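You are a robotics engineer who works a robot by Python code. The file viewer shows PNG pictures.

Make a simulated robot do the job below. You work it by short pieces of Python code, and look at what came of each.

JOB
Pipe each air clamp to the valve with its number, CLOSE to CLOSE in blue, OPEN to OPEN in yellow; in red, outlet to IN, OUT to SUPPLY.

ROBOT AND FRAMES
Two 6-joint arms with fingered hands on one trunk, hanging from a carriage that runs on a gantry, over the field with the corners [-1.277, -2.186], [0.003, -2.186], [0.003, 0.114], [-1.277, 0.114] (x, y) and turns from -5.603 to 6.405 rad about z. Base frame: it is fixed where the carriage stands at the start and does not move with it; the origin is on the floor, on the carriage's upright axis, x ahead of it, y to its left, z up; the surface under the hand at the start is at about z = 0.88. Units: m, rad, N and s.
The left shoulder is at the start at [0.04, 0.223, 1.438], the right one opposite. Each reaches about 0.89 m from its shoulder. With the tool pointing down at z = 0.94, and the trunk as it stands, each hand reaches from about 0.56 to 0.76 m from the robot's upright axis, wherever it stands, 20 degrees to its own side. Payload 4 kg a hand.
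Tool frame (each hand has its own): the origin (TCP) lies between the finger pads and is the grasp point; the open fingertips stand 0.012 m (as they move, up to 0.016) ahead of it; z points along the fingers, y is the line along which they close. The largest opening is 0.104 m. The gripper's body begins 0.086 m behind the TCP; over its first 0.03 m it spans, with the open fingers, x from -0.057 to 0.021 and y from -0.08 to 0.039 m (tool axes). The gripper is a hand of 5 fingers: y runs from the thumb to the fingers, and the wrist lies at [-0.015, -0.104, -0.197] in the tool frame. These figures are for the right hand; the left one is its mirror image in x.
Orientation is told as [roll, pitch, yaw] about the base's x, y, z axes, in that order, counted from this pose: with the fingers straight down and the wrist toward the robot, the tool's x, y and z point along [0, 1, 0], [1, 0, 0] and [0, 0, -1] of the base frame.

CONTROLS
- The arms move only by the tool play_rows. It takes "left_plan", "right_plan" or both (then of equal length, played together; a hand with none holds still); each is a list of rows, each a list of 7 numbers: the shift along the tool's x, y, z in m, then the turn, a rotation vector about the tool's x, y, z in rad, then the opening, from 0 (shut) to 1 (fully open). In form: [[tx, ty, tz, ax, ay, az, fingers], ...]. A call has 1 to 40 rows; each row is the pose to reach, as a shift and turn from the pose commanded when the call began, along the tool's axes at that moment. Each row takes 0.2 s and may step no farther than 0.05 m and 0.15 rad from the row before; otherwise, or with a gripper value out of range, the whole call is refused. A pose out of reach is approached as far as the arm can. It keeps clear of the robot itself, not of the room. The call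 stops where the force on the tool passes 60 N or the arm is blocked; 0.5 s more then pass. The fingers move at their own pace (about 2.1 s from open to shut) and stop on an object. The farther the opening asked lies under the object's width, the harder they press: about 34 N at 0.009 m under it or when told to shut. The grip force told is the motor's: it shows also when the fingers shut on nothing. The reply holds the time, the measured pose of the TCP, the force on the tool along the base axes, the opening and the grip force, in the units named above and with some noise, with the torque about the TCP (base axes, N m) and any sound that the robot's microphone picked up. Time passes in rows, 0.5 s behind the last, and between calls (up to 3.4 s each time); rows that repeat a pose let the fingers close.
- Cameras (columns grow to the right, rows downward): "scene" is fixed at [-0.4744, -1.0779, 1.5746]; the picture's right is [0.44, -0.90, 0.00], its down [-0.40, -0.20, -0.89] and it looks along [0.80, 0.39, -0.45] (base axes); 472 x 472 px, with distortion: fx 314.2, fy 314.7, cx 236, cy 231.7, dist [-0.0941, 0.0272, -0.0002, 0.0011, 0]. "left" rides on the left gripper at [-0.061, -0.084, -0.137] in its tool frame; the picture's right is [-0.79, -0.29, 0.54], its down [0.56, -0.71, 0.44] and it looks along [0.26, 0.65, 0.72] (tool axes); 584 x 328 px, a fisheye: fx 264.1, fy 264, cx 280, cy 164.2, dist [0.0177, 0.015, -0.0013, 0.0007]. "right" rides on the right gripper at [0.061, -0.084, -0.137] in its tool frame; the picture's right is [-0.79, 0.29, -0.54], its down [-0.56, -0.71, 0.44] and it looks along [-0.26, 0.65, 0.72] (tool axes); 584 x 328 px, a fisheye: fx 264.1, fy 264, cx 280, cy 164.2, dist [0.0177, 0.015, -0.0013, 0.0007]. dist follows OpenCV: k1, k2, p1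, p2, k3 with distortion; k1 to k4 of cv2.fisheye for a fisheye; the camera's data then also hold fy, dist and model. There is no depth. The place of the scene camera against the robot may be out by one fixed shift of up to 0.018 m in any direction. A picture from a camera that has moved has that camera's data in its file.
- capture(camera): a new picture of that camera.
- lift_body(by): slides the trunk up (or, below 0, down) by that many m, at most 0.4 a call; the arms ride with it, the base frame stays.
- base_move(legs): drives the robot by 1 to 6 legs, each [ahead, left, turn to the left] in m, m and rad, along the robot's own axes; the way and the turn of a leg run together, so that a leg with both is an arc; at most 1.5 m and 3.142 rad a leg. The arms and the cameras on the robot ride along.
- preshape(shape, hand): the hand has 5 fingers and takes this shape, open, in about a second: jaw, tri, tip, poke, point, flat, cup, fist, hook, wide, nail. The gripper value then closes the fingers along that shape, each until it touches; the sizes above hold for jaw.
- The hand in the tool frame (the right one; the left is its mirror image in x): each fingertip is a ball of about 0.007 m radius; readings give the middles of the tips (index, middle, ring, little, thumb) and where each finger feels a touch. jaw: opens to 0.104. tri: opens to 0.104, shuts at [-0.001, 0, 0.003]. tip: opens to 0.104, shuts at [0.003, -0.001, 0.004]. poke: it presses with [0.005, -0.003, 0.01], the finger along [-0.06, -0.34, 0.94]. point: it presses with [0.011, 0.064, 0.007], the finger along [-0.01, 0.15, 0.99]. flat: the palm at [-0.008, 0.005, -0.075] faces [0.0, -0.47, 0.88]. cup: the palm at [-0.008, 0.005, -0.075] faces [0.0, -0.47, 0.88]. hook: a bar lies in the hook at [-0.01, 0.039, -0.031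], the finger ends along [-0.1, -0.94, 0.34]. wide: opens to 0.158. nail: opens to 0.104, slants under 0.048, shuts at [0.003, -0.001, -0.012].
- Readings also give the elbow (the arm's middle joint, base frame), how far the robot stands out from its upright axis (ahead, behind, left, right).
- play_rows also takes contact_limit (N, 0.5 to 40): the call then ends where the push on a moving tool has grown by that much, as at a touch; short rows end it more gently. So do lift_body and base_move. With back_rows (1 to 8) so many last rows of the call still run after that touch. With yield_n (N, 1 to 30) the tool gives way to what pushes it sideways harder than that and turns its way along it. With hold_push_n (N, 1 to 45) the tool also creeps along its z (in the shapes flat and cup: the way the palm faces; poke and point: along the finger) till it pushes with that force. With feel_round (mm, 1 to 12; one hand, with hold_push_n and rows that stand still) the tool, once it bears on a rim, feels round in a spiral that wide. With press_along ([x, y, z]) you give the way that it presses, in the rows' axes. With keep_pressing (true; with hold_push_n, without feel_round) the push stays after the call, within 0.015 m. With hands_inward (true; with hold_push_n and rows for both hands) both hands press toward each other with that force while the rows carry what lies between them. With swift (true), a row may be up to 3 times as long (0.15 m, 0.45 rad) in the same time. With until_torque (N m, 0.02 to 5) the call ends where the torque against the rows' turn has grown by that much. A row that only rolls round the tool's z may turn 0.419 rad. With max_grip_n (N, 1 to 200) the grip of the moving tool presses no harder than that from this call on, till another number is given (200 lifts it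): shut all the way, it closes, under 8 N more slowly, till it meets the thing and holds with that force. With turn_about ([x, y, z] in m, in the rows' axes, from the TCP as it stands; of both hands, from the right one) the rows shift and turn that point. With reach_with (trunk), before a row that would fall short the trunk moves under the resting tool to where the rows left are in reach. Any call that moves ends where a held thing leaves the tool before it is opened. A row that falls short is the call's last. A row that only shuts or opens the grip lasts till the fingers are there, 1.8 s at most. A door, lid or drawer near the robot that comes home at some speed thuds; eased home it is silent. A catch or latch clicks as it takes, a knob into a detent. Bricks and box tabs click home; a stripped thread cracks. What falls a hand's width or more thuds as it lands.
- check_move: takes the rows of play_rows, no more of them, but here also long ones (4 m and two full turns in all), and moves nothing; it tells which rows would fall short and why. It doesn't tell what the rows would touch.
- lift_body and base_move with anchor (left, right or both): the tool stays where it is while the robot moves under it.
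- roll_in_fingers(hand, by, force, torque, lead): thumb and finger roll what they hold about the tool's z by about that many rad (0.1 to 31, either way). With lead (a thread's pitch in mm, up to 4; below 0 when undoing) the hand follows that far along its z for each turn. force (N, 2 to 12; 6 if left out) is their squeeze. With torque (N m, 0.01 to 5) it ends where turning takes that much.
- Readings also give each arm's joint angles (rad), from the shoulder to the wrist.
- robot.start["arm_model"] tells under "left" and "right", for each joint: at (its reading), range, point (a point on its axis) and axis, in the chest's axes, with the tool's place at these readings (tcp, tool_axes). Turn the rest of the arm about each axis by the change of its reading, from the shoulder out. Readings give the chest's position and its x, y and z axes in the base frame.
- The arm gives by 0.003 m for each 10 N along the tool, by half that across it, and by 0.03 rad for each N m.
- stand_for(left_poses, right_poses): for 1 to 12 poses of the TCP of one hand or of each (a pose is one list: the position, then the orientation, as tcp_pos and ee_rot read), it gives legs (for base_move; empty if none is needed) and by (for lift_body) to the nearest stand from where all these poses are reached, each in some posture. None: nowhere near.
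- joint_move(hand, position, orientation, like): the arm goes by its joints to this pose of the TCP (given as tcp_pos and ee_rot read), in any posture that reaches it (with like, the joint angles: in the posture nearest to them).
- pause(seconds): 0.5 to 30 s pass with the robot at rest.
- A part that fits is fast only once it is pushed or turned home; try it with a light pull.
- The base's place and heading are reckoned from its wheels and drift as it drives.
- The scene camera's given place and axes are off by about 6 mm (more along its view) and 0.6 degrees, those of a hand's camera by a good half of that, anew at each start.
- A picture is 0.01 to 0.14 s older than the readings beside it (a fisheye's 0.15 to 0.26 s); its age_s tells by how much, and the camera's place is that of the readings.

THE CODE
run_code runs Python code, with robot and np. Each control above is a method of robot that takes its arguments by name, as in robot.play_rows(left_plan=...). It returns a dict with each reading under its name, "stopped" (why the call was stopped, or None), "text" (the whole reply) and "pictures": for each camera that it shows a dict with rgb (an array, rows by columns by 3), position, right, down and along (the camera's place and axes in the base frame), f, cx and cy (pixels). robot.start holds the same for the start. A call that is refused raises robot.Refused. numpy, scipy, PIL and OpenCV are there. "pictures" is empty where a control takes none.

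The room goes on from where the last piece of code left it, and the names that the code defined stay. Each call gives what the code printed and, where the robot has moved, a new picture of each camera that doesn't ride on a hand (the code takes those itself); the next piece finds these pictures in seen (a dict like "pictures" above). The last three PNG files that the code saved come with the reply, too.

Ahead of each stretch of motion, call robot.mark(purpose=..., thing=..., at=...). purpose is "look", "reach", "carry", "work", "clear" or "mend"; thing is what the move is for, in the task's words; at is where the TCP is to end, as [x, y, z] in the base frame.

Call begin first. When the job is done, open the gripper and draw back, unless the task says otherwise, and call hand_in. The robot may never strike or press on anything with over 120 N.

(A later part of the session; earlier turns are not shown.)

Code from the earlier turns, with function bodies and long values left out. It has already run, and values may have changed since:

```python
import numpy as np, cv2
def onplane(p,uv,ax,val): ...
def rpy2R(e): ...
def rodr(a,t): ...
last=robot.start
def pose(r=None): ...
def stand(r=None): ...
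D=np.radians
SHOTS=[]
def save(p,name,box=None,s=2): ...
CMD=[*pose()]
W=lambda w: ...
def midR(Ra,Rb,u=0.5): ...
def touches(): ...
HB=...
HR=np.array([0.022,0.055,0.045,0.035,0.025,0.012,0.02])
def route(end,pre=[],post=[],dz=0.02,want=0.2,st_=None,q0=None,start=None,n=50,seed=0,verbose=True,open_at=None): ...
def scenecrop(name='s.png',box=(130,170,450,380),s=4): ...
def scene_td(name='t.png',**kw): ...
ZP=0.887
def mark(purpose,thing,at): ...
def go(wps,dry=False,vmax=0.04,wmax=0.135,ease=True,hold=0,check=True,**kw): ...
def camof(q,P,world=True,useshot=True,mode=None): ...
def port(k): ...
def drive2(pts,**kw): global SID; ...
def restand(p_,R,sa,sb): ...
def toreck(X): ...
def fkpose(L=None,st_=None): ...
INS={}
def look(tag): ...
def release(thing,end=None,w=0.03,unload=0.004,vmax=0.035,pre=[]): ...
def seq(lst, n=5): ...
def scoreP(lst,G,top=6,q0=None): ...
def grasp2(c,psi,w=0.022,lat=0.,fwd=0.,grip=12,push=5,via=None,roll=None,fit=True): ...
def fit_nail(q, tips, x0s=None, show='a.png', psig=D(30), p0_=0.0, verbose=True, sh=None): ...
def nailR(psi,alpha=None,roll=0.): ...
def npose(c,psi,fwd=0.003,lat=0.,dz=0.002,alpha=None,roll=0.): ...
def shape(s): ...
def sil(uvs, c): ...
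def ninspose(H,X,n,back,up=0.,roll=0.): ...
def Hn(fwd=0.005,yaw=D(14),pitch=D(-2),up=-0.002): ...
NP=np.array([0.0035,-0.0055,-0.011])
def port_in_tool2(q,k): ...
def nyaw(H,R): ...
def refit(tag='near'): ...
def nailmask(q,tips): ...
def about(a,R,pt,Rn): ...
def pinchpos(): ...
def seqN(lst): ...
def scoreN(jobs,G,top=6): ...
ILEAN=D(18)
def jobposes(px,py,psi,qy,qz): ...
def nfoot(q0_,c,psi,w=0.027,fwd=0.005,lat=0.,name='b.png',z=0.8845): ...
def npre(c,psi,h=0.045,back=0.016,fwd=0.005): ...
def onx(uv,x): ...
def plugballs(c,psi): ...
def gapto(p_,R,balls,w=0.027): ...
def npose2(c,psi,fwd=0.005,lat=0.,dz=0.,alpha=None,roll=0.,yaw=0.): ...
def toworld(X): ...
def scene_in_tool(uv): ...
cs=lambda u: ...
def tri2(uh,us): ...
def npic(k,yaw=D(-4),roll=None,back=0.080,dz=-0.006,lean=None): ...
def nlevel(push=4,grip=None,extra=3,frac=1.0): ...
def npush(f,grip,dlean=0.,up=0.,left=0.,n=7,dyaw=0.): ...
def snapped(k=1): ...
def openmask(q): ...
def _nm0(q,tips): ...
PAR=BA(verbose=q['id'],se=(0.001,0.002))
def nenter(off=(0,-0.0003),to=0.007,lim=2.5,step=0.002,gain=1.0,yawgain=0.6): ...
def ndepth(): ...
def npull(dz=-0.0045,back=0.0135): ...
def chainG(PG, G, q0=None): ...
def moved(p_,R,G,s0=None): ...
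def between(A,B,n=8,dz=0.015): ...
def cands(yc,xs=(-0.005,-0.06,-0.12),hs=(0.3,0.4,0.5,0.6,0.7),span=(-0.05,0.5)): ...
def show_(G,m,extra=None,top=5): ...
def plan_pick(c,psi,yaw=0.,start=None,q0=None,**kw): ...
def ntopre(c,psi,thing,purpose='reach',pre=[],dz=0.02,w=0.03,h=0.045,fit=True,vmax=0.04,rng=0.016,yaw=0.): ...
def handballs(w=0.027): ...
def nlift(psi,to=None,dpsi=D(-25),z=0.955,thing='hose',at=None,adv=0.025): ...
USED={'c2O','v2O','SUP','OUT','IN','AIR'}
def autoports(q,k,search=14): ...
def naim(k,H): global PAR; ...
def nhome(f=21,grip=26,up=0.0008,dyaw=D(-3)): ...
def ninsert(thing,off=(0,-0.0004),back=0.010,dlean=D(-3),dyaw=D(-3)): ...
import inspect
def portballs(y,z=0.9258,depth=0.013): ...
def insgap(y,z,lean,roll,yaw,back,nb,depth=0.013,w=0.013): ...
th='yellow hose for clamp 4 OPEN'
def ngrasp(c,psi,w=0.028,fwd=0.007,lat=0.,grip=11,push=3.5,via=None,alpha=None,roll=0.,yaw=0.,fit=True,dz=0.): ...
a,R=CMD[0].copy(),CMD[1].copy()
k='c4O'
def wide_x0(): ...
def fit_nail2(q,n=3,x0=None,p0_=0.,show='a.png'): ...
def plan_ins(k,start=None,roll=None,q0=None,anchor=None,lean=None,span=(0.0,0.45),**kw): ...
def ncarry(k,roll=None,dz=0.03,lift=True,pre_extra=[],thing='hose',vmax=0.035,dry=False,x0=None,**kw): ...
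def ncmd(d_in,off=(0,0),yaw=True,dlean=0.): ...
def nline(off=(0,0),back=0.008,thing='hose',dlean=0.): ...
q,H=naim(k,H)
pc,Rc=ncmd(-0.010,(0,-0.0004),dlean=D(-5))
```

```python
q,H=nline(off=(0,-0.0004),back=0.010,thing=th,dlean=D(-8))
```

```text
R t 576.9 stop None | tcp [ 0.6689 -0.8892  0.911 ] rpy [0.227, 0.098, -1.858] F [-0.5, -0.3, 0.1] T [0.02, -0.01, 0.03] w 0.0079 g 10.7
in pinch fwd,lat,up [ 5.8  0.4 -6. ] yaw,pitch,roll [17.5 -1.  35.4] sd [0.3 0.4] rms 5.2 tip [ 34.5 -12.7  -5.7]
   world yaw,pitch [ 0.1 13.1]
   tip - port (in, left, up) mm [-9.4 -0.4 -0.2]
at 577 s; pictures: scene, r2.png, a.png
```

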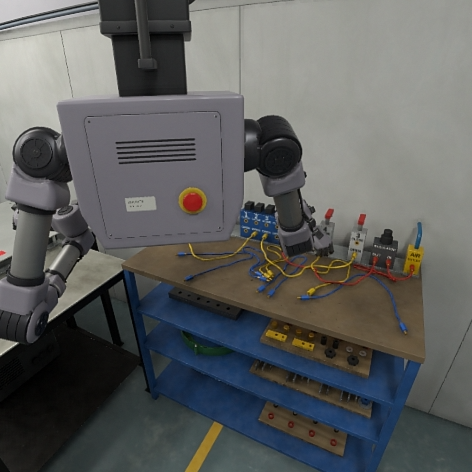

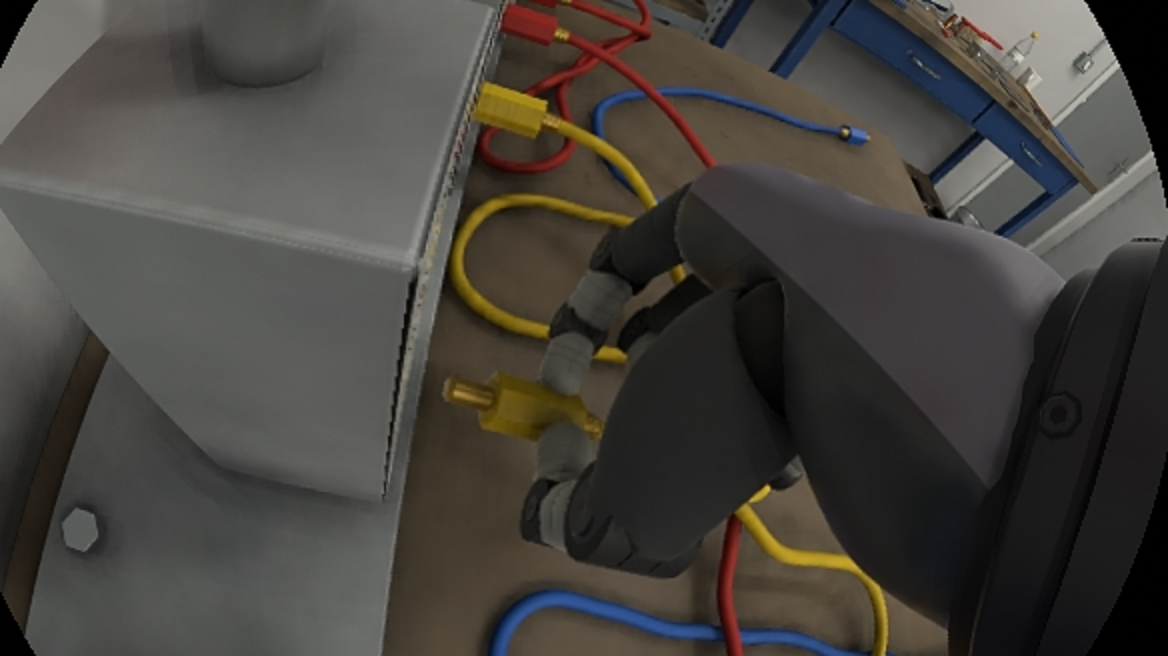

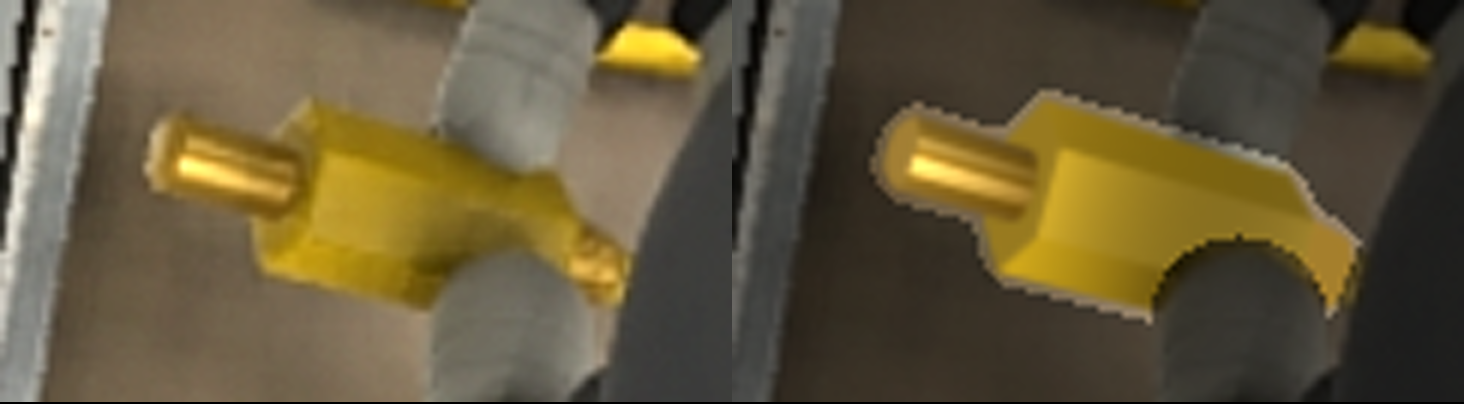

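```python
o=nenter(off=(0,-0.0004)); pinchpos(); touches()
```

```text
R t 579.2 stop stopped in row 9 (right hand): the force on the tool changed by as much as was asked; the commanded pose now lies on the row's line, as far along as the tool got | tcp [ 0.6806 -0.887   0.9107] rpy [0.227, 0.098, -1.856] F [-0.7, 0.6, 0.2] T [0.0, 0.0, 0.05] w 0.0072 g 11.2
    stopped in row 9 (right hand) : the force on the tool changed by as much as was asked; the commanded pose now lies on the row's line, as far along as the tool got
   tip - port (in, left, up) mm [ 2.4  0.4 -0.2]
   pinch - port: by TCP [-29.5  -1.   -2.8] by joints [-30.4  -0.1  -1.7] tips x [7.7 0.2]
tips tool [ 0.0077  0.009  -0.0111  0.0002 -0.0144 -0.0134] world [ 0.6825 -0.8982  0.9223  0.6816 -0.8737  0.9251]
  touch 0 [0.0028, 0.0052, -0.0068] rel [-0.0049 -0.0038  0.0043] world [ 0.6801 -0.893   0.9174]
  touch 4 [0.0018, -0.0097, -0.0087] rel [0.0016 0.0047 0.0047] world [ 0.6829 -0.8785  0.9205]
at 579 s; pictures: scene
```

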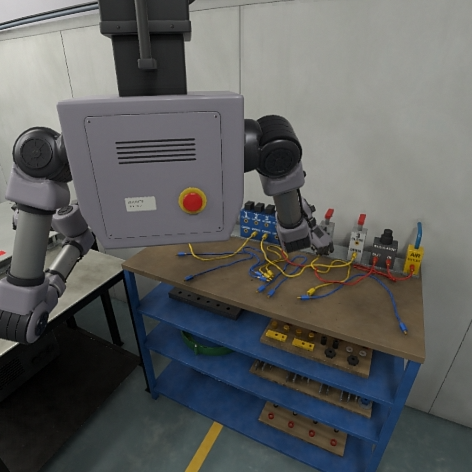

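```python
nlevel(grip=9,extra=2,frac=0.9); d=ndepth(); touches(); q=look('lev'); save(q,'r2.png')
```

```text
rise 7.0 side -0.1
R t 580.8 stop None | tcp [ 0.6805 -0.8882  0.9166] rpy [0.225, 0.096, -1.856] F [-3.6, 0.0, -1.4] T [-0.04, -0.01, 0.0] w 0.0072 g 8.7
    right_mean force : [-3.22, 0.17, -0.97]
   pinch - port: by TCP [-29.6  -2.2   3.1] by joints [-29.   -0.6   3.8] tips x [7.7 0.2]
   depth ~3.2 mm at 3.6 N
tips tool [ 0.0077  0.009  -0.0111  0.0002 -0.0144 -0.0134] world [ 0.6825 -0.8994  0.9282  0.6815 -0.8749  0.931 ]
  touch 0 [0.0031, 0.0052, -0.0067] rel [-0.0046 -0.0038  0.0044] world [ 0.6803 -0.8943  0.9233]
  touch 4 [0.0023, -0.0102, -0.0078] rel [0.0021 0.0042 0.0056] world [ 0.6836 -0.8793  0.9257]
at 581 s; pictures: scene, r2.png
```

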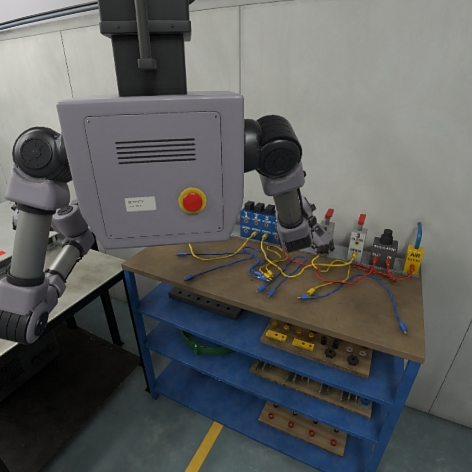

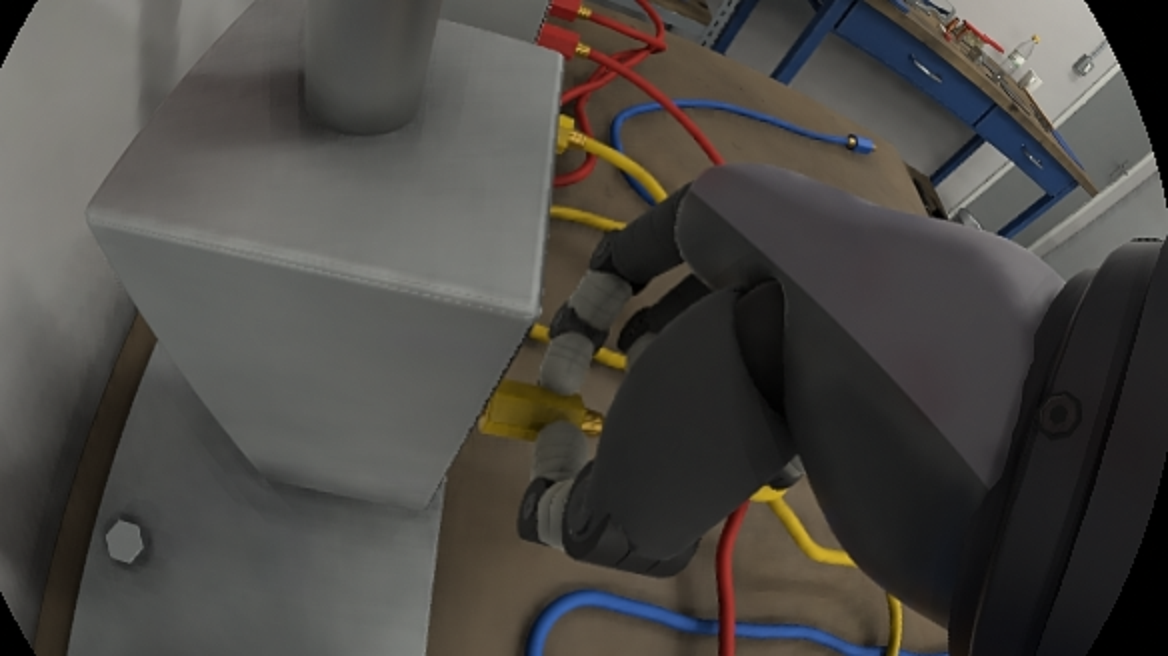

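```python
npush(10,14,dlean=D(-1),dyaw=D(-3),up=0.0003,n=6); d2=ndepth(); touches()
```

```text
R t 582.1 stop None | tcp [ 0.6853 -0.8872  0.9176] rpy [0.208, 0.097, -1.913] F [-3.9, 0.9, -0.4] T [0.04, -0.04, 0.01] w 0.0068 g 14.0
    right_mean force : [-5.51, 0.57, -1.12]
   pinch - port: by TCP [-26.2  -0.5   4. ] by joints [-25.8  -0.4   4.6] tips x [ 6.4 -2.3]
   depth ~6.4 mm at 3.9 N
tips tool [ 0.0064  0.0086 -0.0123 -0.0023 -0.0145 -0.0128] world [ 0.6855 -0.8977  0.9301  0.6851 -0.8731  0.931 ]
  touch 0 [0.0026, 0.0053, -0.0065] rel [-0.0038 -0.0033  0.0058] world [ 0.6844 -0.8932  0.924 ]
  touch 4 [0.0006, -0.0098, -0.0081] rel [0.0029 0.0047 0.0047] world [ 0.6873 -0.8784  0.9266]
at 582 s; pictures: scene
```

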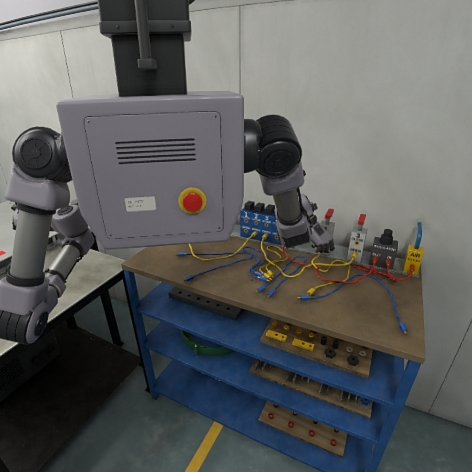

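```python
npush(13,17,up=-0.0003,n=7); d2=ndepth(); touches(); print(snapped())
```

```text
R t 583.9 stop None | tcp [ 0.6888 -0.8891  0.9147] rpy [0.206, 0.094, -1.915] F [-12.2, -0.2, 0.9] T [-0.01, -0.06, 0.03] w 0.006 g 16.9
    right_mean force : [-10.79, 0.92, 0.09]
   pinch - port: by TCP [-22.1  -2.9   1.3] by joints [-21.9  -0.5   3.5] tips x [ 6.9 -1.2]
   depth ~8.7 mm at 12.2 N
tips tool [ 0.0069  0.0084 -0.0115 -0.0012 -0.0137 -0.0137] world [ 0.6897 -0.8996  0.9265  0.6892 -0.8761  0.9291]
  touch 0 [0.0029, 0.0047, -0.0069] rel [-0.004  -0.0037  0.0046] world [ 0.6883 -0.8946  0.9216]
  touch 4 [-0.0002, -0.0091, -0.0073] rel [0.001  0.0046 0.0064] world [ 0.69   -0.8806  0.9226]
False
at 584 s; pictures: scene
```

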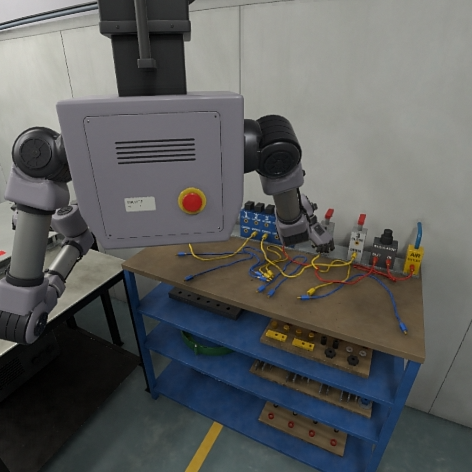

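```python
ok=nhome(up=0.0,dyaw=D(-3)); print(ok); touches()
```

```text
R t 585.8 stop None | tcp [ 0.6931 -0.8889  0.9165] rpy [0.203, 0.087, -1.971] F [-18.5, 0.0, 4.7] T [-0.01, -0.17, -0.01] w 0.0047 g 26.4
    right_mean force : [-16.27, -0.07, 2.45]
   pinch - port: by TCP [-20.8  -2.2   2.4] by joints [-16.9  -1.1   3.8] tips x [ 6.3 -6.9]
   depth ~12.4 mm at 18.5 N
R t 587.4 stop None | tcp [ 0.6956 -0.8888  0.9159] rpy [0.202, 0.087, -1.971] F [-20.4, -0.5, 1.3] T [0.02, -0.12, -0.04] w 0.0042 g 27.0
    right_mean force : [-19.57, 0.52, 1.35]
   pinch - port: by TCP [-19.1  -3.3   2.3] by joints [-16.1  -2.4   3.8] tips x [ 7.1 -8. ]
   depth ~12.8 mm at 20.4 N
False
tips tool [ 0.0071  0.0085 -0.0109 -0.008  -0.0093 -0.0156] world [ 0.6963 -0.8994  0.9272  0.6886 -0.8771  0.9303]
  touch 0 [0.0024, 0.005, -0.0077] rel [-0.0047 -0.0035  0.0032] world [ 0.6941 -0.8943  0.9235]
  touch 4 [-0.0055, -0.0056, -0.009] rel [0.0025 0.0037 0.0066] world [ 0.6909 -0.8815  0.9241]
at 587 s; pictures: scene
```

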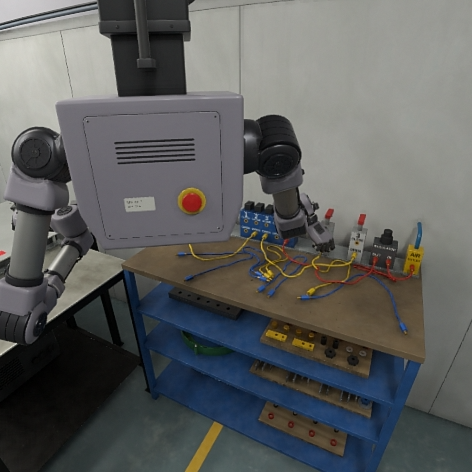

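```python
npush(21,27,up=0.002,left=0.001,dyaw=D(-4),n=7); ndepth(); print(snapped()); touches(); q=look('push'); save(q,'r2.png')
```

```text
R t 589.0 stop None | tcp [ 0.7016 -0.8895  0.9175] rpy [0.211, 0.089, -2.035] F [-20.0, 1.0, 0.6] T [0.08, -0.51, 0.1] w 0.0027 g 26.8
    right_mean force : [-17.25, -0.61, -1.99]
    heard : snap
   pinch - port: by TCP [-14.   -4.1   3.5] by joints [-12.   -2.1   5.1] tips x [ 7.1 -9.3]
   depth ~17.0 mm at 20.0 N
True
tips tool [ 0.0071  0.0085 -0.0109 -0.0093 -0.0079 -0.0154] world [ 0.7015 -0.9001  0.9288  0.6936 -0.878   0.9313]
  touch 0 [0.0027, 0.0049, -0.0059] rel [-0.0044 -0.0036  0.005 ] world [ 0.7004 -0.895   0.9234]
  touch 4 [-0.0059, -0.0064, -0.0091] rel [0.0034 0.0015 0.0063] world [ 0.6973 -0.881   0.9257]
at 589 s; pictures: scene, r2.png
```

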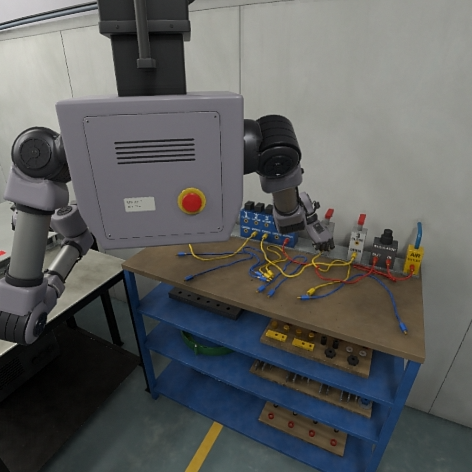

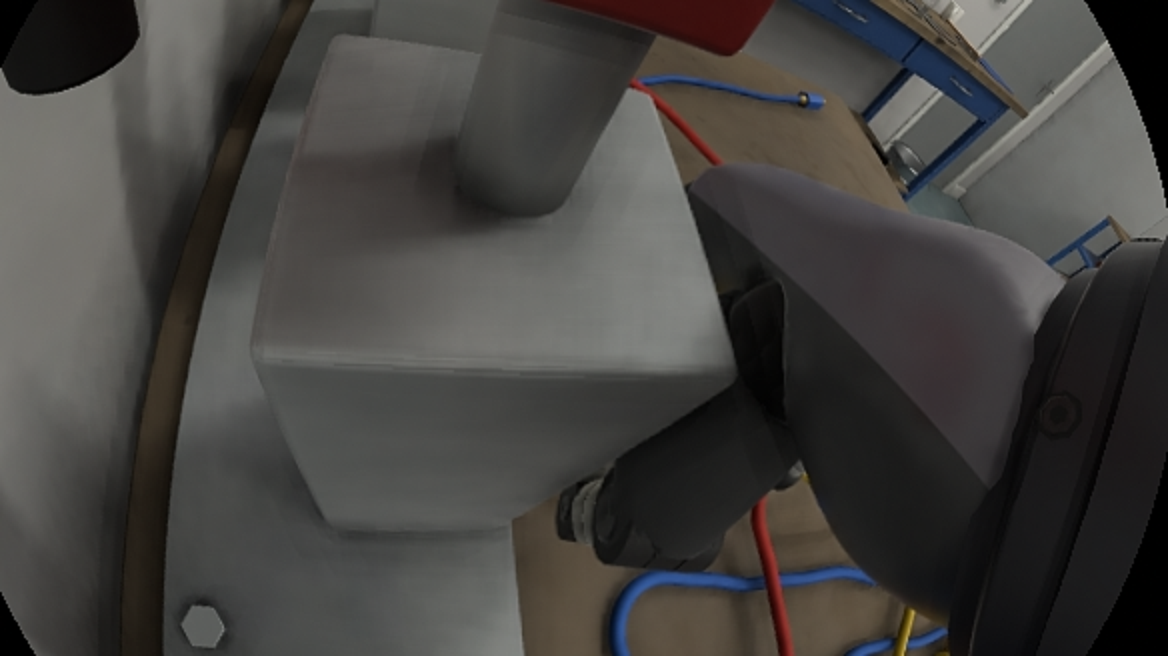

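```python
npull(dz=-0.0055,back=0.015); print(np.array(last['right_ft_force'])@INS['n']); ndepth(); touches()
```

```text
R t 590.1 stop None | tcp [ 0.6979 -0.8864  0.917 ] rpy [0.217, 0.095, -2.034] F [7.6, 0.1, -1.0] T [0.0, 0.04, 0.06] w 0.0024 g 27.0
    right_mean force : [7.59, 0.09, -1.63]
   pinch - port: by TCP [-15.5  -0.3   3. ] by joints [-18.8   0.6   2.3] tips x [ 7.2 -6.1]
7.600759332571739
   depth ~15.7 mm at -7.6 N
tips tool [ 0.0072  0.0084 -0.011  -0.0061 -0.0113 -0.0142] world [ 0.6978 -0.897   0.9284  0.6943 -0.8734  0.9306]
  touch 0 [0.0035, 0.0052, -0.0061] rel [-0.0037 -0.0032  0.0049] world [ 0.6972 -0.8925  0.9232]
  touch 4 [-0.0037, -0.0077, -0.0078] rel [0.0024 0.0036 0.0064] world [ 0.6963 -0.8778  0.9245]
at 590 s; pictures: scene
```

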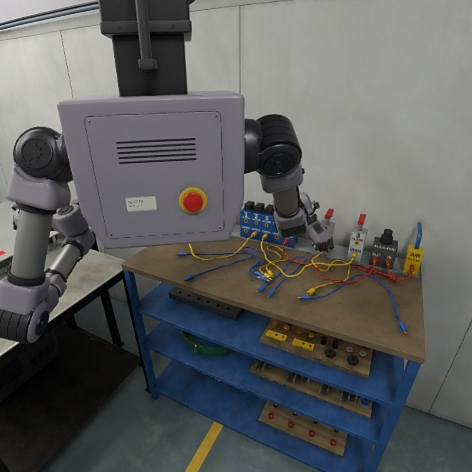

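```python
USED.add('c4O'); qc=scene_td('t.png',x0=0.25,x1=0.8,y0=-0.55,y1=-1.35,res=0.0006); scenecrop('s.png',(240,200,430,350),6)
```

```text
at 590 s; pictures: t.png, s.png
```

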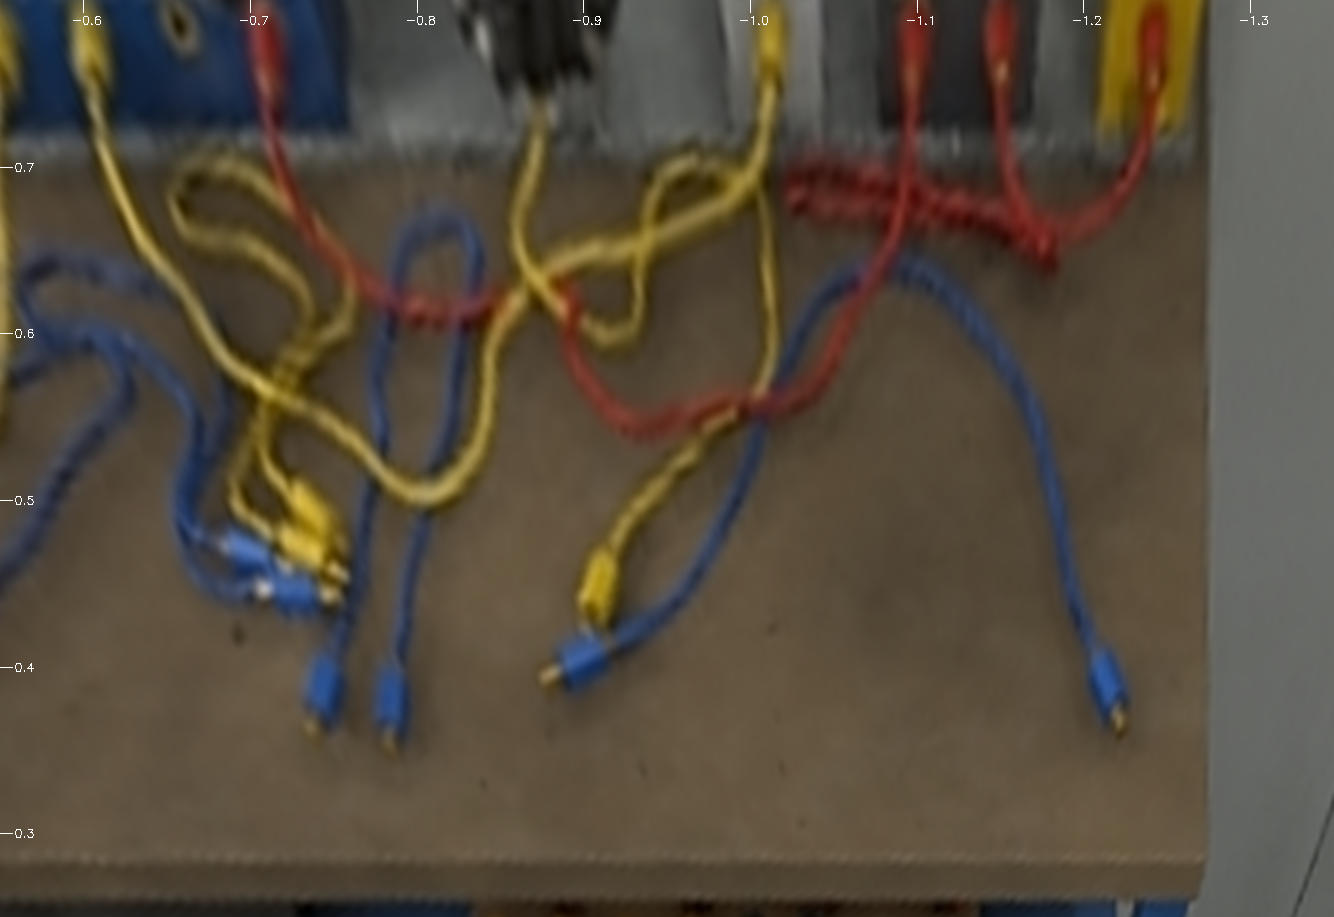

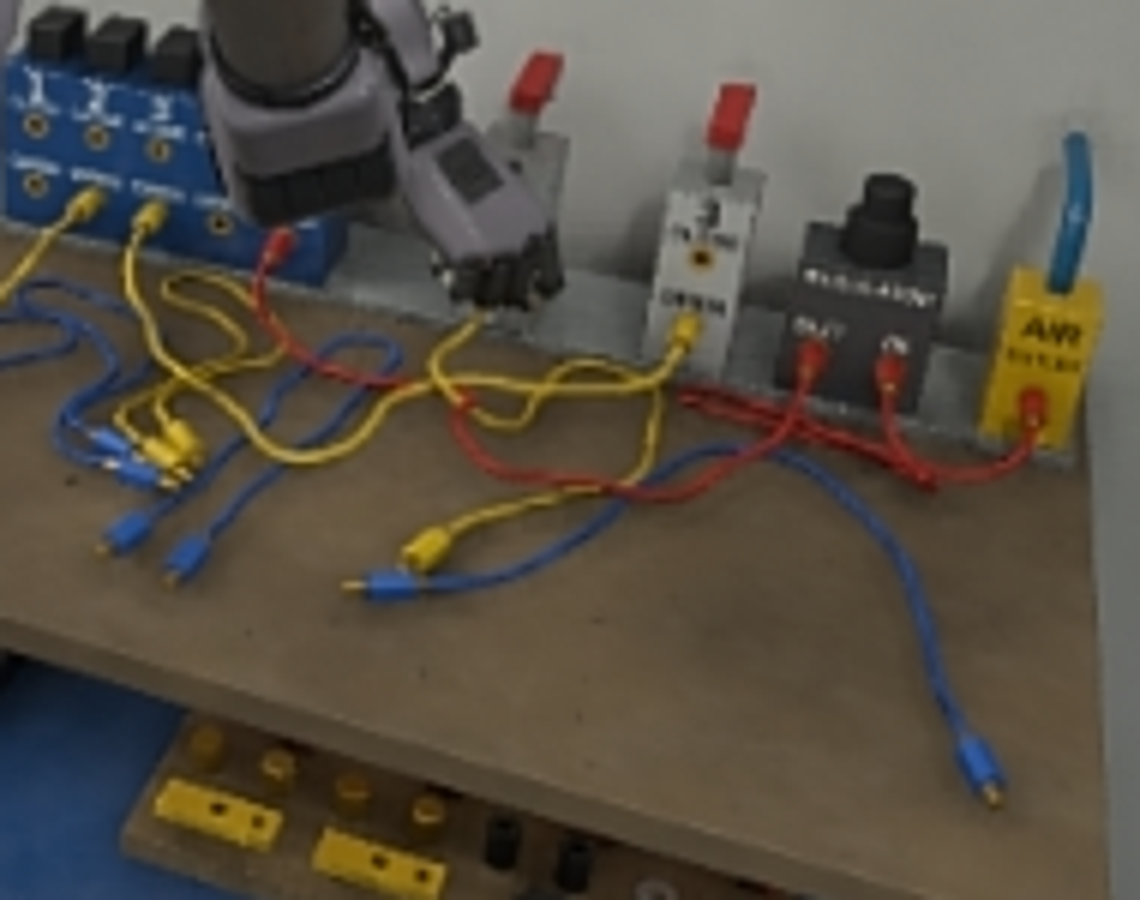

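```python
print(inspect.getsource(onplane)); print(HB,HR)
qs=[z for z in SHOTS if z.get('tag')=='released'][-1]; qc=camof(qs,PAR)
for u in [(134,61),(220,53),(272,41),(351,36),(396,32),(463,28),(4,97),(88,77),(0,131),(300,62),(590,51),(545,2)]:
    print(u,onplane(qc,np.array(u)/2,1.02))
a,R=pose(); print(a+R@[0.061,-0.084,-0.137])
R=rpy2R([0.188,0.315,-2.21]); print(np.array([0.7017,-0.627,0.9124])+R@[0.061,-0.084,-0.137])
```

```text
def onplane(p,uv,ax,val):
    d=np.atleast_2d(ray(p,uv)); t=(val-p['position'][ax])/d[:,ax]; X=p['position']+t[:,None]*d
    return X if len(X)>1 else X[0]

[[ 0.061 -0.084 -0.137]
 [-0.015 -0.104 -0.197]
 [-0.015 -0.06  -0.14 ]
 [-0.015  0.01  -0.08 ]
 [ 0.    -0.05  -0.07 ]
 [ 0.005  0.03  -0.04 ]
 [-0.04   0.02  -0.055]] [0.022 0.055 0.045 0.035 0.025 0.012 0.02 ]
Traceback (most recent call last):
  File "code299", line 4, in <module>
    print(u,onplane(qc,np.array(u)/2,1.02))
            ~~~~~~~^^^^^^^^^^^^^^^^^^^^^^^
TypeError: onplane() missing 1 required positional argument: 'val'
at 590 s; pictures: none, as the robot has not moved
```

```python
for u in [(134,61),(220,53),(272,41),(351,36),(396,32),(463,28),(4,97),(88,77),(0,131),(300,62),(590,51),(545,2)]:
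    print(u,onplane(qc,np.array(u)/2,2,1.02))
for u in [(0,131),(300,62),(590,51)]: print(onplane(qc,np.array(u)/2,0,0.714))
a,R=pose(); print(a+R@[0.061,-0.084,-0.137])
R=rpy2R([0.188,0.315,-2.21]); print(np.array([0.7017,-0.627,0.9124])+R@[0.061,-0.084,-0.137])
```

```text
(134, 61) [ 0.7372 -0.5638  1.02  ]
(220, 53) [ 0.7314 -0.5967  1.02  ]
(272, 41) [ 0.7349 -0.6174  1.02  ]
(351, 36) [ 0.7325 -0.6492  1.02  ]
(396, 32) [ 0.7335 -0.6689  1.02  ]
(463, 28) [ 0.7354 -0.7013  1.02  ]
(4, 97) [ 0.7352 -0.5127  1.02  ]
(88, 77) [ 0.7333 -0.5462  1.02  ]
(0, 131) [ 0.7146 -0.5146  1.02  ]
(300, 62) [ 0.7171 -0.6253  1.02  ]
(590, 51) [ 0.7168 -0.7622  1.02  ]
(545, 2) [ 0.7661 -0.7638  1.02  ]
[ 0.714  -0.5148  1.0204]
[ 0.714  -0.6246  1.022 ]
[ 0.714  -0.7594  1.0218]
[ 0.7559 -0.8375  1.0712]
[ 0.7499 -0.6197  1.0772]
at 590 s; pictures: none, as the robot has not moved
```

```python
q=release('yellow hose, clamp 4 OPEN',(np.array([0.555,-0.89,0.985]),nailR(D(55),D(12),0),W(0.03)),unload=0.0)
c=toreck([0.447,-0.911,ZP]); g=plan_pick(c,D(166),0.); print(c,g)
```

```text
rows 14 max err 0.0000 min margin 0.15 max dq 0.21 end q [-0.34  0.55  2.04 -0.09 -1.55  1.79]
R t 595.9 stop None | tcp [ 0.5634 -0.8882  0.9899] rpy [0.202, 0.058, -0.885] F [0.8, -0.1, -0.4] T [-0.02, 0.05, 0.03] w 0.0297 g 0.1
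   [-0.005  -0.7157  0.5     1.438 ] q 0.33 sc 0.30
   [-0.06   -0.7507  0.602   1.438 ] q 0.34 sc 0.29
   [-0.06   -0.7507  0.6     1.438 ] q 0.34 sc 0.29
   [-0.005  -0.6807  0.4     1.438 ] q 0.38 sc 0.29
   [-0.06   -0.6807  0.5     1.438 ] q 0.33 sc 0.29
   here -0.09
[ 0.4477 -0.9107  0.887 ] [-0.005  -0.7157  0.5     1.438 ]
at 596 s; pictures: scene, r2.png
```

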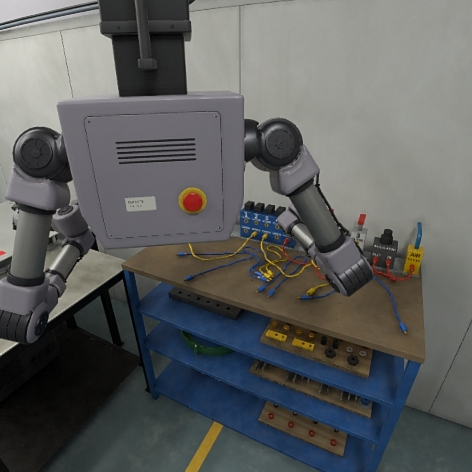

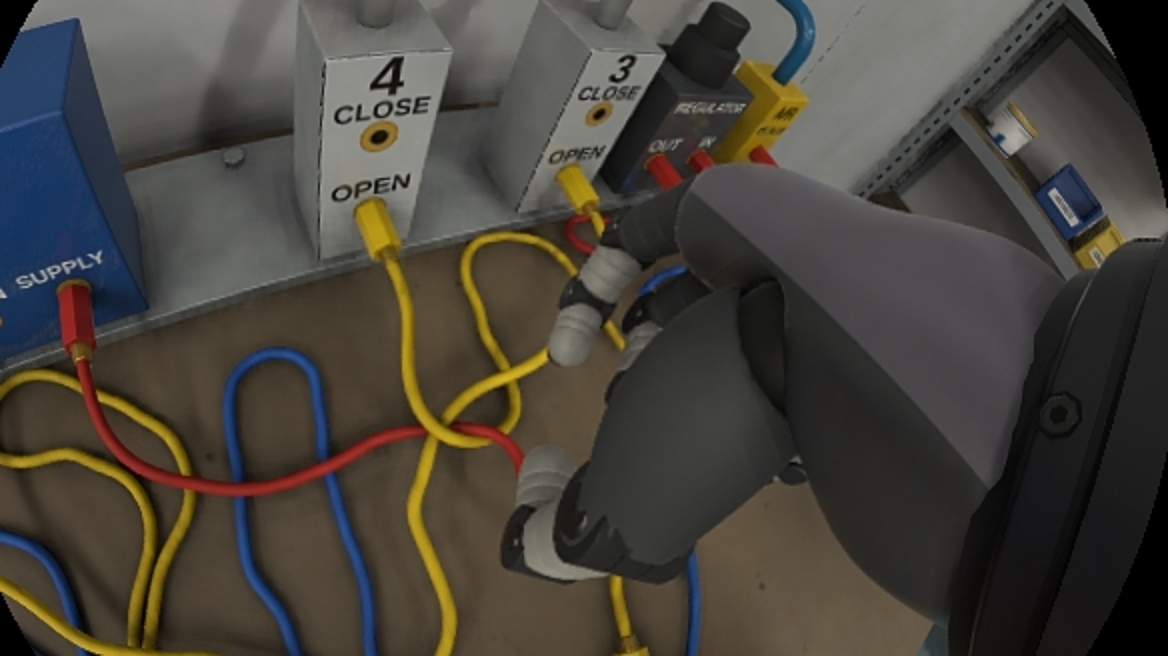

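```python
th='yellow hose for valve 4 OPEN'
mark('reach',th,c); drive2([(-0.005,-0.68,0.42)])
q,c,psi=ntopre(toreck([0.447,-0.911,ZP]),D(166),th,dz=0.0,rng=0.012,yaw=0.)
```

```text
R t 597.2 stop None | tcp [ 0.5187 -0.9781  0.9886] rpy [0.203, 0.06, -1.068] F [0.0, -0.4, -0.8] T [0.07, -0.04, 0.01] w 0.0297 g 0.0
stand [-0.0009 -0.6831  0.419   1.4374]
route [0. 0. 0. 0. 0. 0.] q min 0.33 len 0.10 rows 18 clear 0.167
rows 17 max err 0.0000 min margin 0.44 max dq 0.24 end q [-0.39  0.89  1.87  1.27 -0.91 -0.53]
R t 601.0 stop None | tcp [ 0.47   -0.9138  0.9226] rpy [0.171, 0.046, 1.053] F [0.2, 0.7, -0.3] T [0.06, -0.01, -0.03] w 0.0297 g 0.1
    right_mean force : [0.19, 0.35, -0.59]
lying [ 0.4444 -0.9096] dz -0.2 psi,pitch,roll [161.7   0.2  28.9] rms 4.5
at 601 s; pictures: scene, r2.png, a.png, b.png
```

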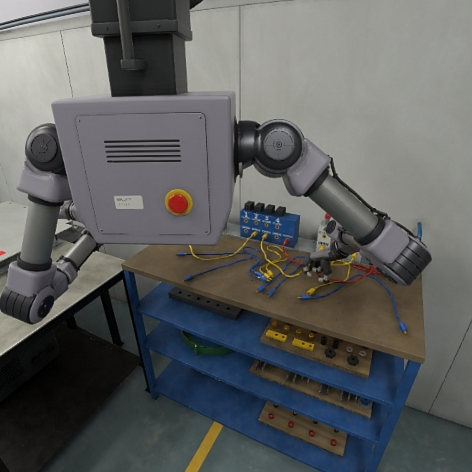

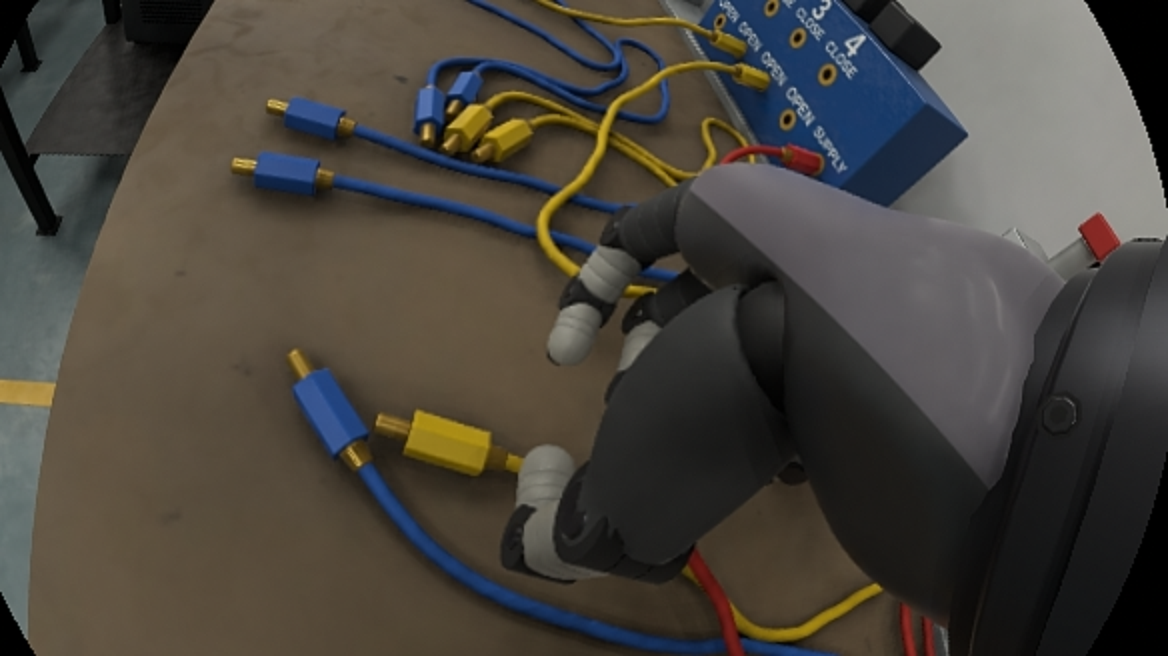

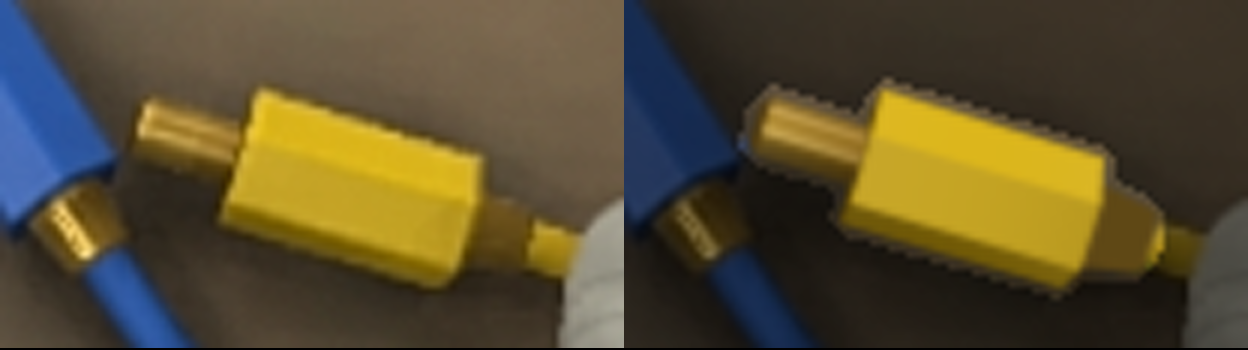

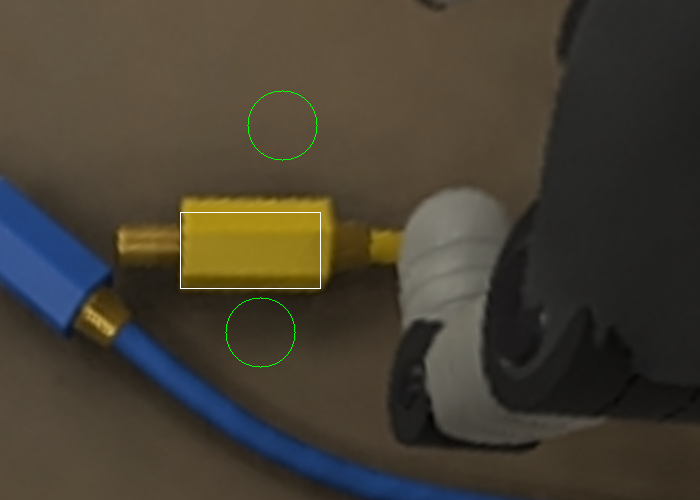

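```python
q,H=ngrasp(c,psi,0.028,0.008,0.0,alpha=D(14),roll=D(-0.5),push=4.5,fit=False); H=fit_nail2(q,p0_=D(-14))
```

```text
rows 5 max err 0.0000 min margin 0.65 max dq 0.05 end q [-0.35  0.74  1.75  1.23 -0.94 -0.58]
R t 602.5 stop None | tcp [ 0.4527 -0.9101  0.8764] rpy [0.239, 0.059, 0.983] F [0.3, 0.0, -0.1] T [0.03, -0.03, 0.02] w 0.0282 g 0.1
tips tool [ 0.0075  0.0203 -0.0116  0.0011 -0.0222 -0.0125] world [ 0.4606 -0.8901  0.8882  0.4424 -0.929   0.8901]
  touch 0 [0.0025, 0.0159, -0.0054] rel [-0.005  -0.0044  0.0062] world [ 0.4607 -0.896   0.8813]
R t 604.6 stop None | tcp [ 0.4533 -0.9113  0.8731] rpy [0.24, 0.061, 0.982] F [-1.6, -1.1, 4.0] T [-0.05, -0.01, -0.02] w 0.0121 g 11.1
    right_mean force : [-0.67, -0.01, 3.44]
tips tool [ 0.007   0.0095 -0.0138  0.0008 -0.0163 -0.0127] world [ 0.4561 -0.9007  0.8876  0.4466 -0.9254  0.8866]
  touch 0 [0.0056, 0.005, -0.0153] rel [-0.0014 -0.0045 -0.0015] world [ 0.4551 -0.9053  0.889 ]
  touch 4 [0.0001, -0.0117, -0.0093] rel [-0.0007  0.0046  0.0034] world [ 0.4489 -0.9217  0.8829]
in pinch fwd,lat,up [8.  0.3 0. ] yaw,pitch,roll [ 13.6 -15.7  15.7] rms 4.9 tip [ 36.8 -11.7  -3.7]
at 605 s; pictures: scene, r2.png, a.png
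```

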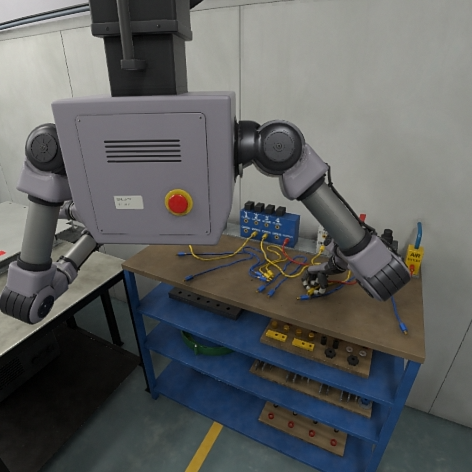

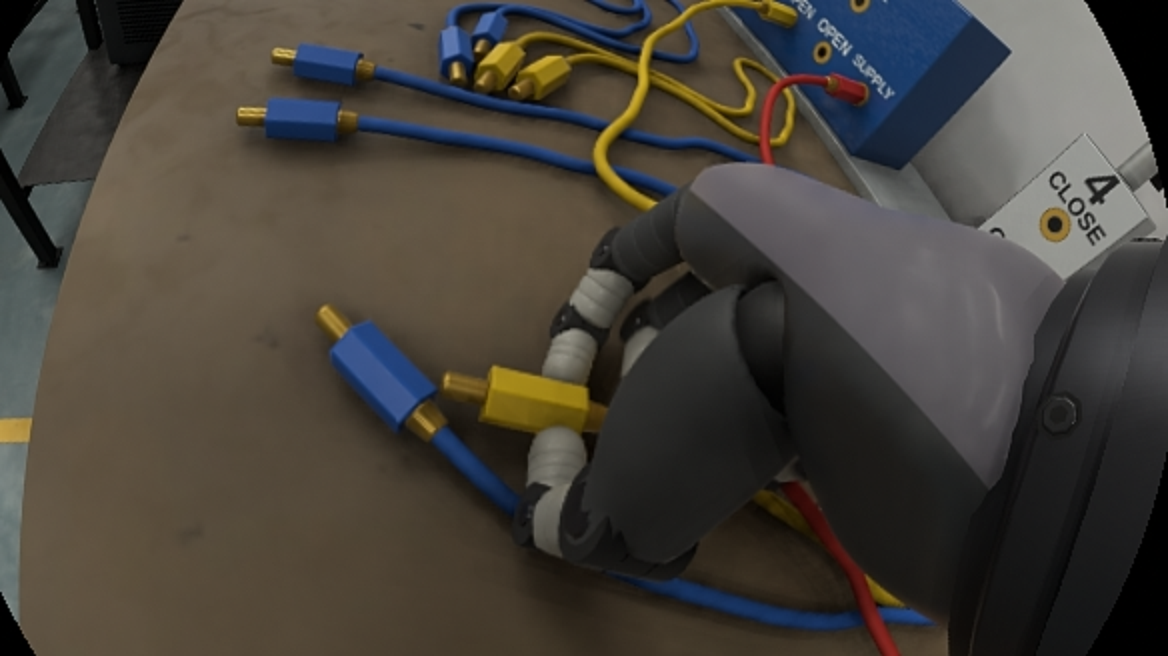

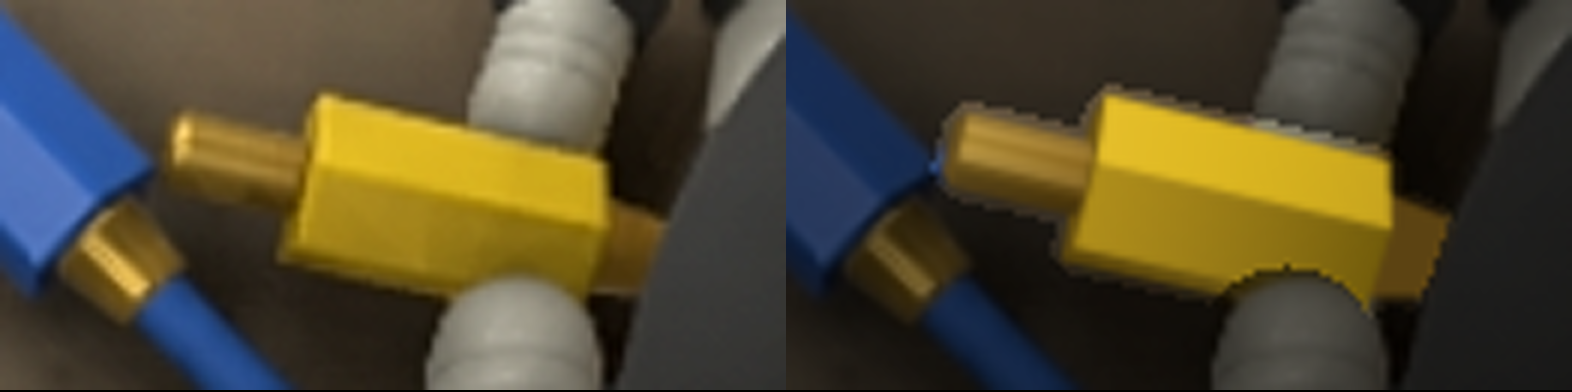

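```python
k='v4O'
def nlift(psi,to=None,dpsi=D(-25),z=0.955,thing='hose',at=None,adv=0.025,alpha=None):
    a,R=CMD[0].copy(),CMD[1].copy(); Rl=nailR(psi+dpsi,alpha); pin_=a+R@NP
    tgt=np.r_[pin_[:2]+([adv,0.01] if to is None else np.array(to)-pin_[:2]),z]
    mark('carry',thing,at if at is not None else tgt); go([(a+[0,0,0.016],R,0.0),(tgt-Rl@NP,Rl,0.0)],vmax=0.025,wmax=0.14); touches(); assert last['right_width']>0.004
nlift(psi,to=(0.43,-0.85),dpsi=D(-48),z=0.938,thing=th,at=npic(k)[0],alpha=D(14)); g=plan_ins(k,roll=D(0),lean=D(22),span=(0.0,0.4))
q=look('lifted'); save(q,'r2.png')
```

```text
rows 9 max err 0.0000 min margin 0.40 max dq 0.24 end q [-0.52  0.39  2.11  0.23 -0.95  0.59]
R t 607.5 stop None | tcp [ 0.4355 -0.8501  0.9264] rpy [0.234, 0.063, 0.14] F [-0.8, -0.4, 0.1] T [-0.01, 0.01, -0.01] w 0.0082 g 4.5
tips tool [ 0.0066  0.009  -0.0124 -0.0008 -0.0162 -0.0119] world [ 0.4447 -0.8452  0.9394  0.4207 -0.8558  0.9388]
  touch 0 [0.005, 0.0041, -0.0135] rel [-0.0016 -0.0049 -0.0011] world [ 0.4402 -0.8477  0.9404]
  touch 4 [0.0004, -0.0114, -0.0109] rel [0.0012 0.0048 0.001 ] world [ 0.4252 -0.8537  0.9378]
   [-0.005  -0.6112  0.7     1.438 ] q 0.24 sc 0.10
   [-0.005  -0.6462  0.7     1.438 ] q 0.17 sc 0.07
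   [-0.005  -0.5412  0.6     1.438 ] q 0.24 sc 0.07
   [-0.005  -0.5762  0.6     1.438 ] q 0.19 sc 0.06
   [-0.005  -0.5762  0.7     1.438 ] q 0.24 sc 0.06
   here -0.29
   hand after drive [ 0.4599 -0.6509  0.9261]
at 608 s; pictures: scene, r2.png
```

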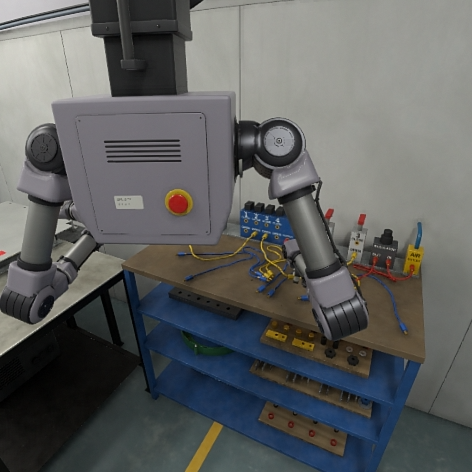

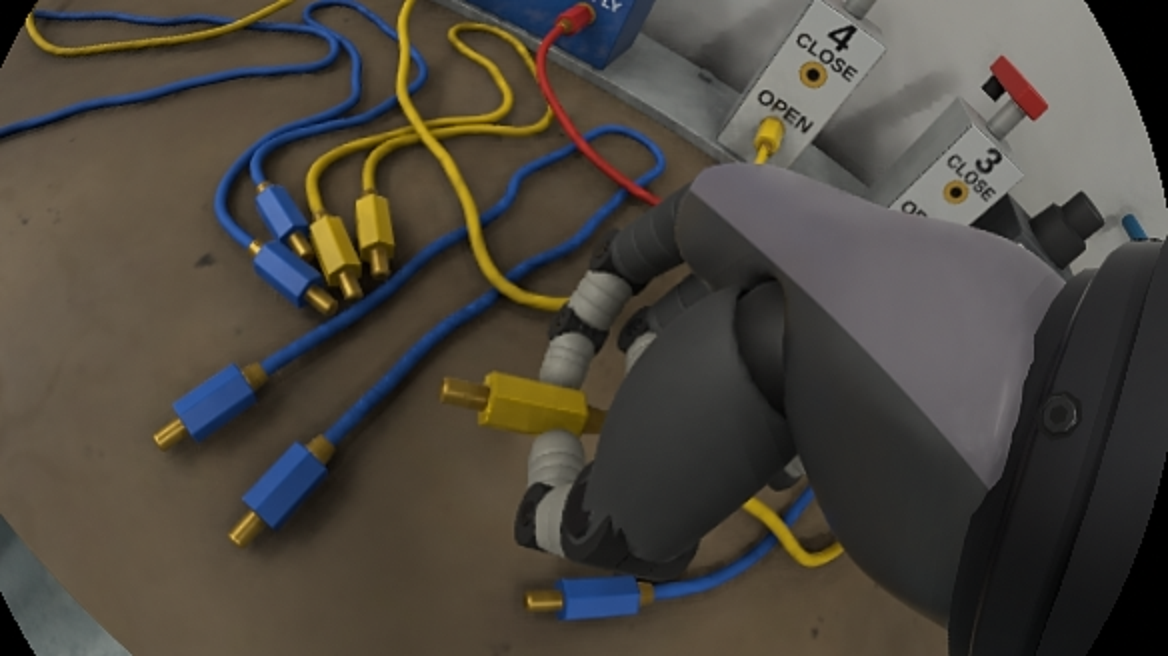

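```python
mark('carry',th,npic(k)[0]); drive2([(-0.005,-0.595,0.68)]); touches(); assert last['right_width']>0.004
q=look('drv'); save(q,'r2.png'); scenecrop('s.png',(220,200,410,350),5)
```

```text
R t 609.1 stop None | tcp [ 0.4592 -0.6428  0.9252] rpy [0.233, 0.064, 0.399] F [-0.3, -0.2, -0.4] T [-0.01, 0.01, -0.03] w 0.0083 g 5.4
stand [-0.0099 -0.5922  0.679   1.439 ]
tips tool [ 0.0066  0.009  -0.0124  0.0001 -0.0159 -0.0123] world [ 0.4669 -0.6357  0.9382  0.4464 -0.6512  0.9382]
  touch 0 [0.0063, 0.0044, -0.0131] rel [-0.0003 -0.0046 -0.0007] world [ 0.4629 -0.6379  0.9391]
  touch 4 [0.0005, -0.0112, -0.0106] rel [0.0004 0.0047 0.0017] world [ 0.4503 -0.6487  0.9363]
at 609 s; pictures: scene, r2.png, s.png
```

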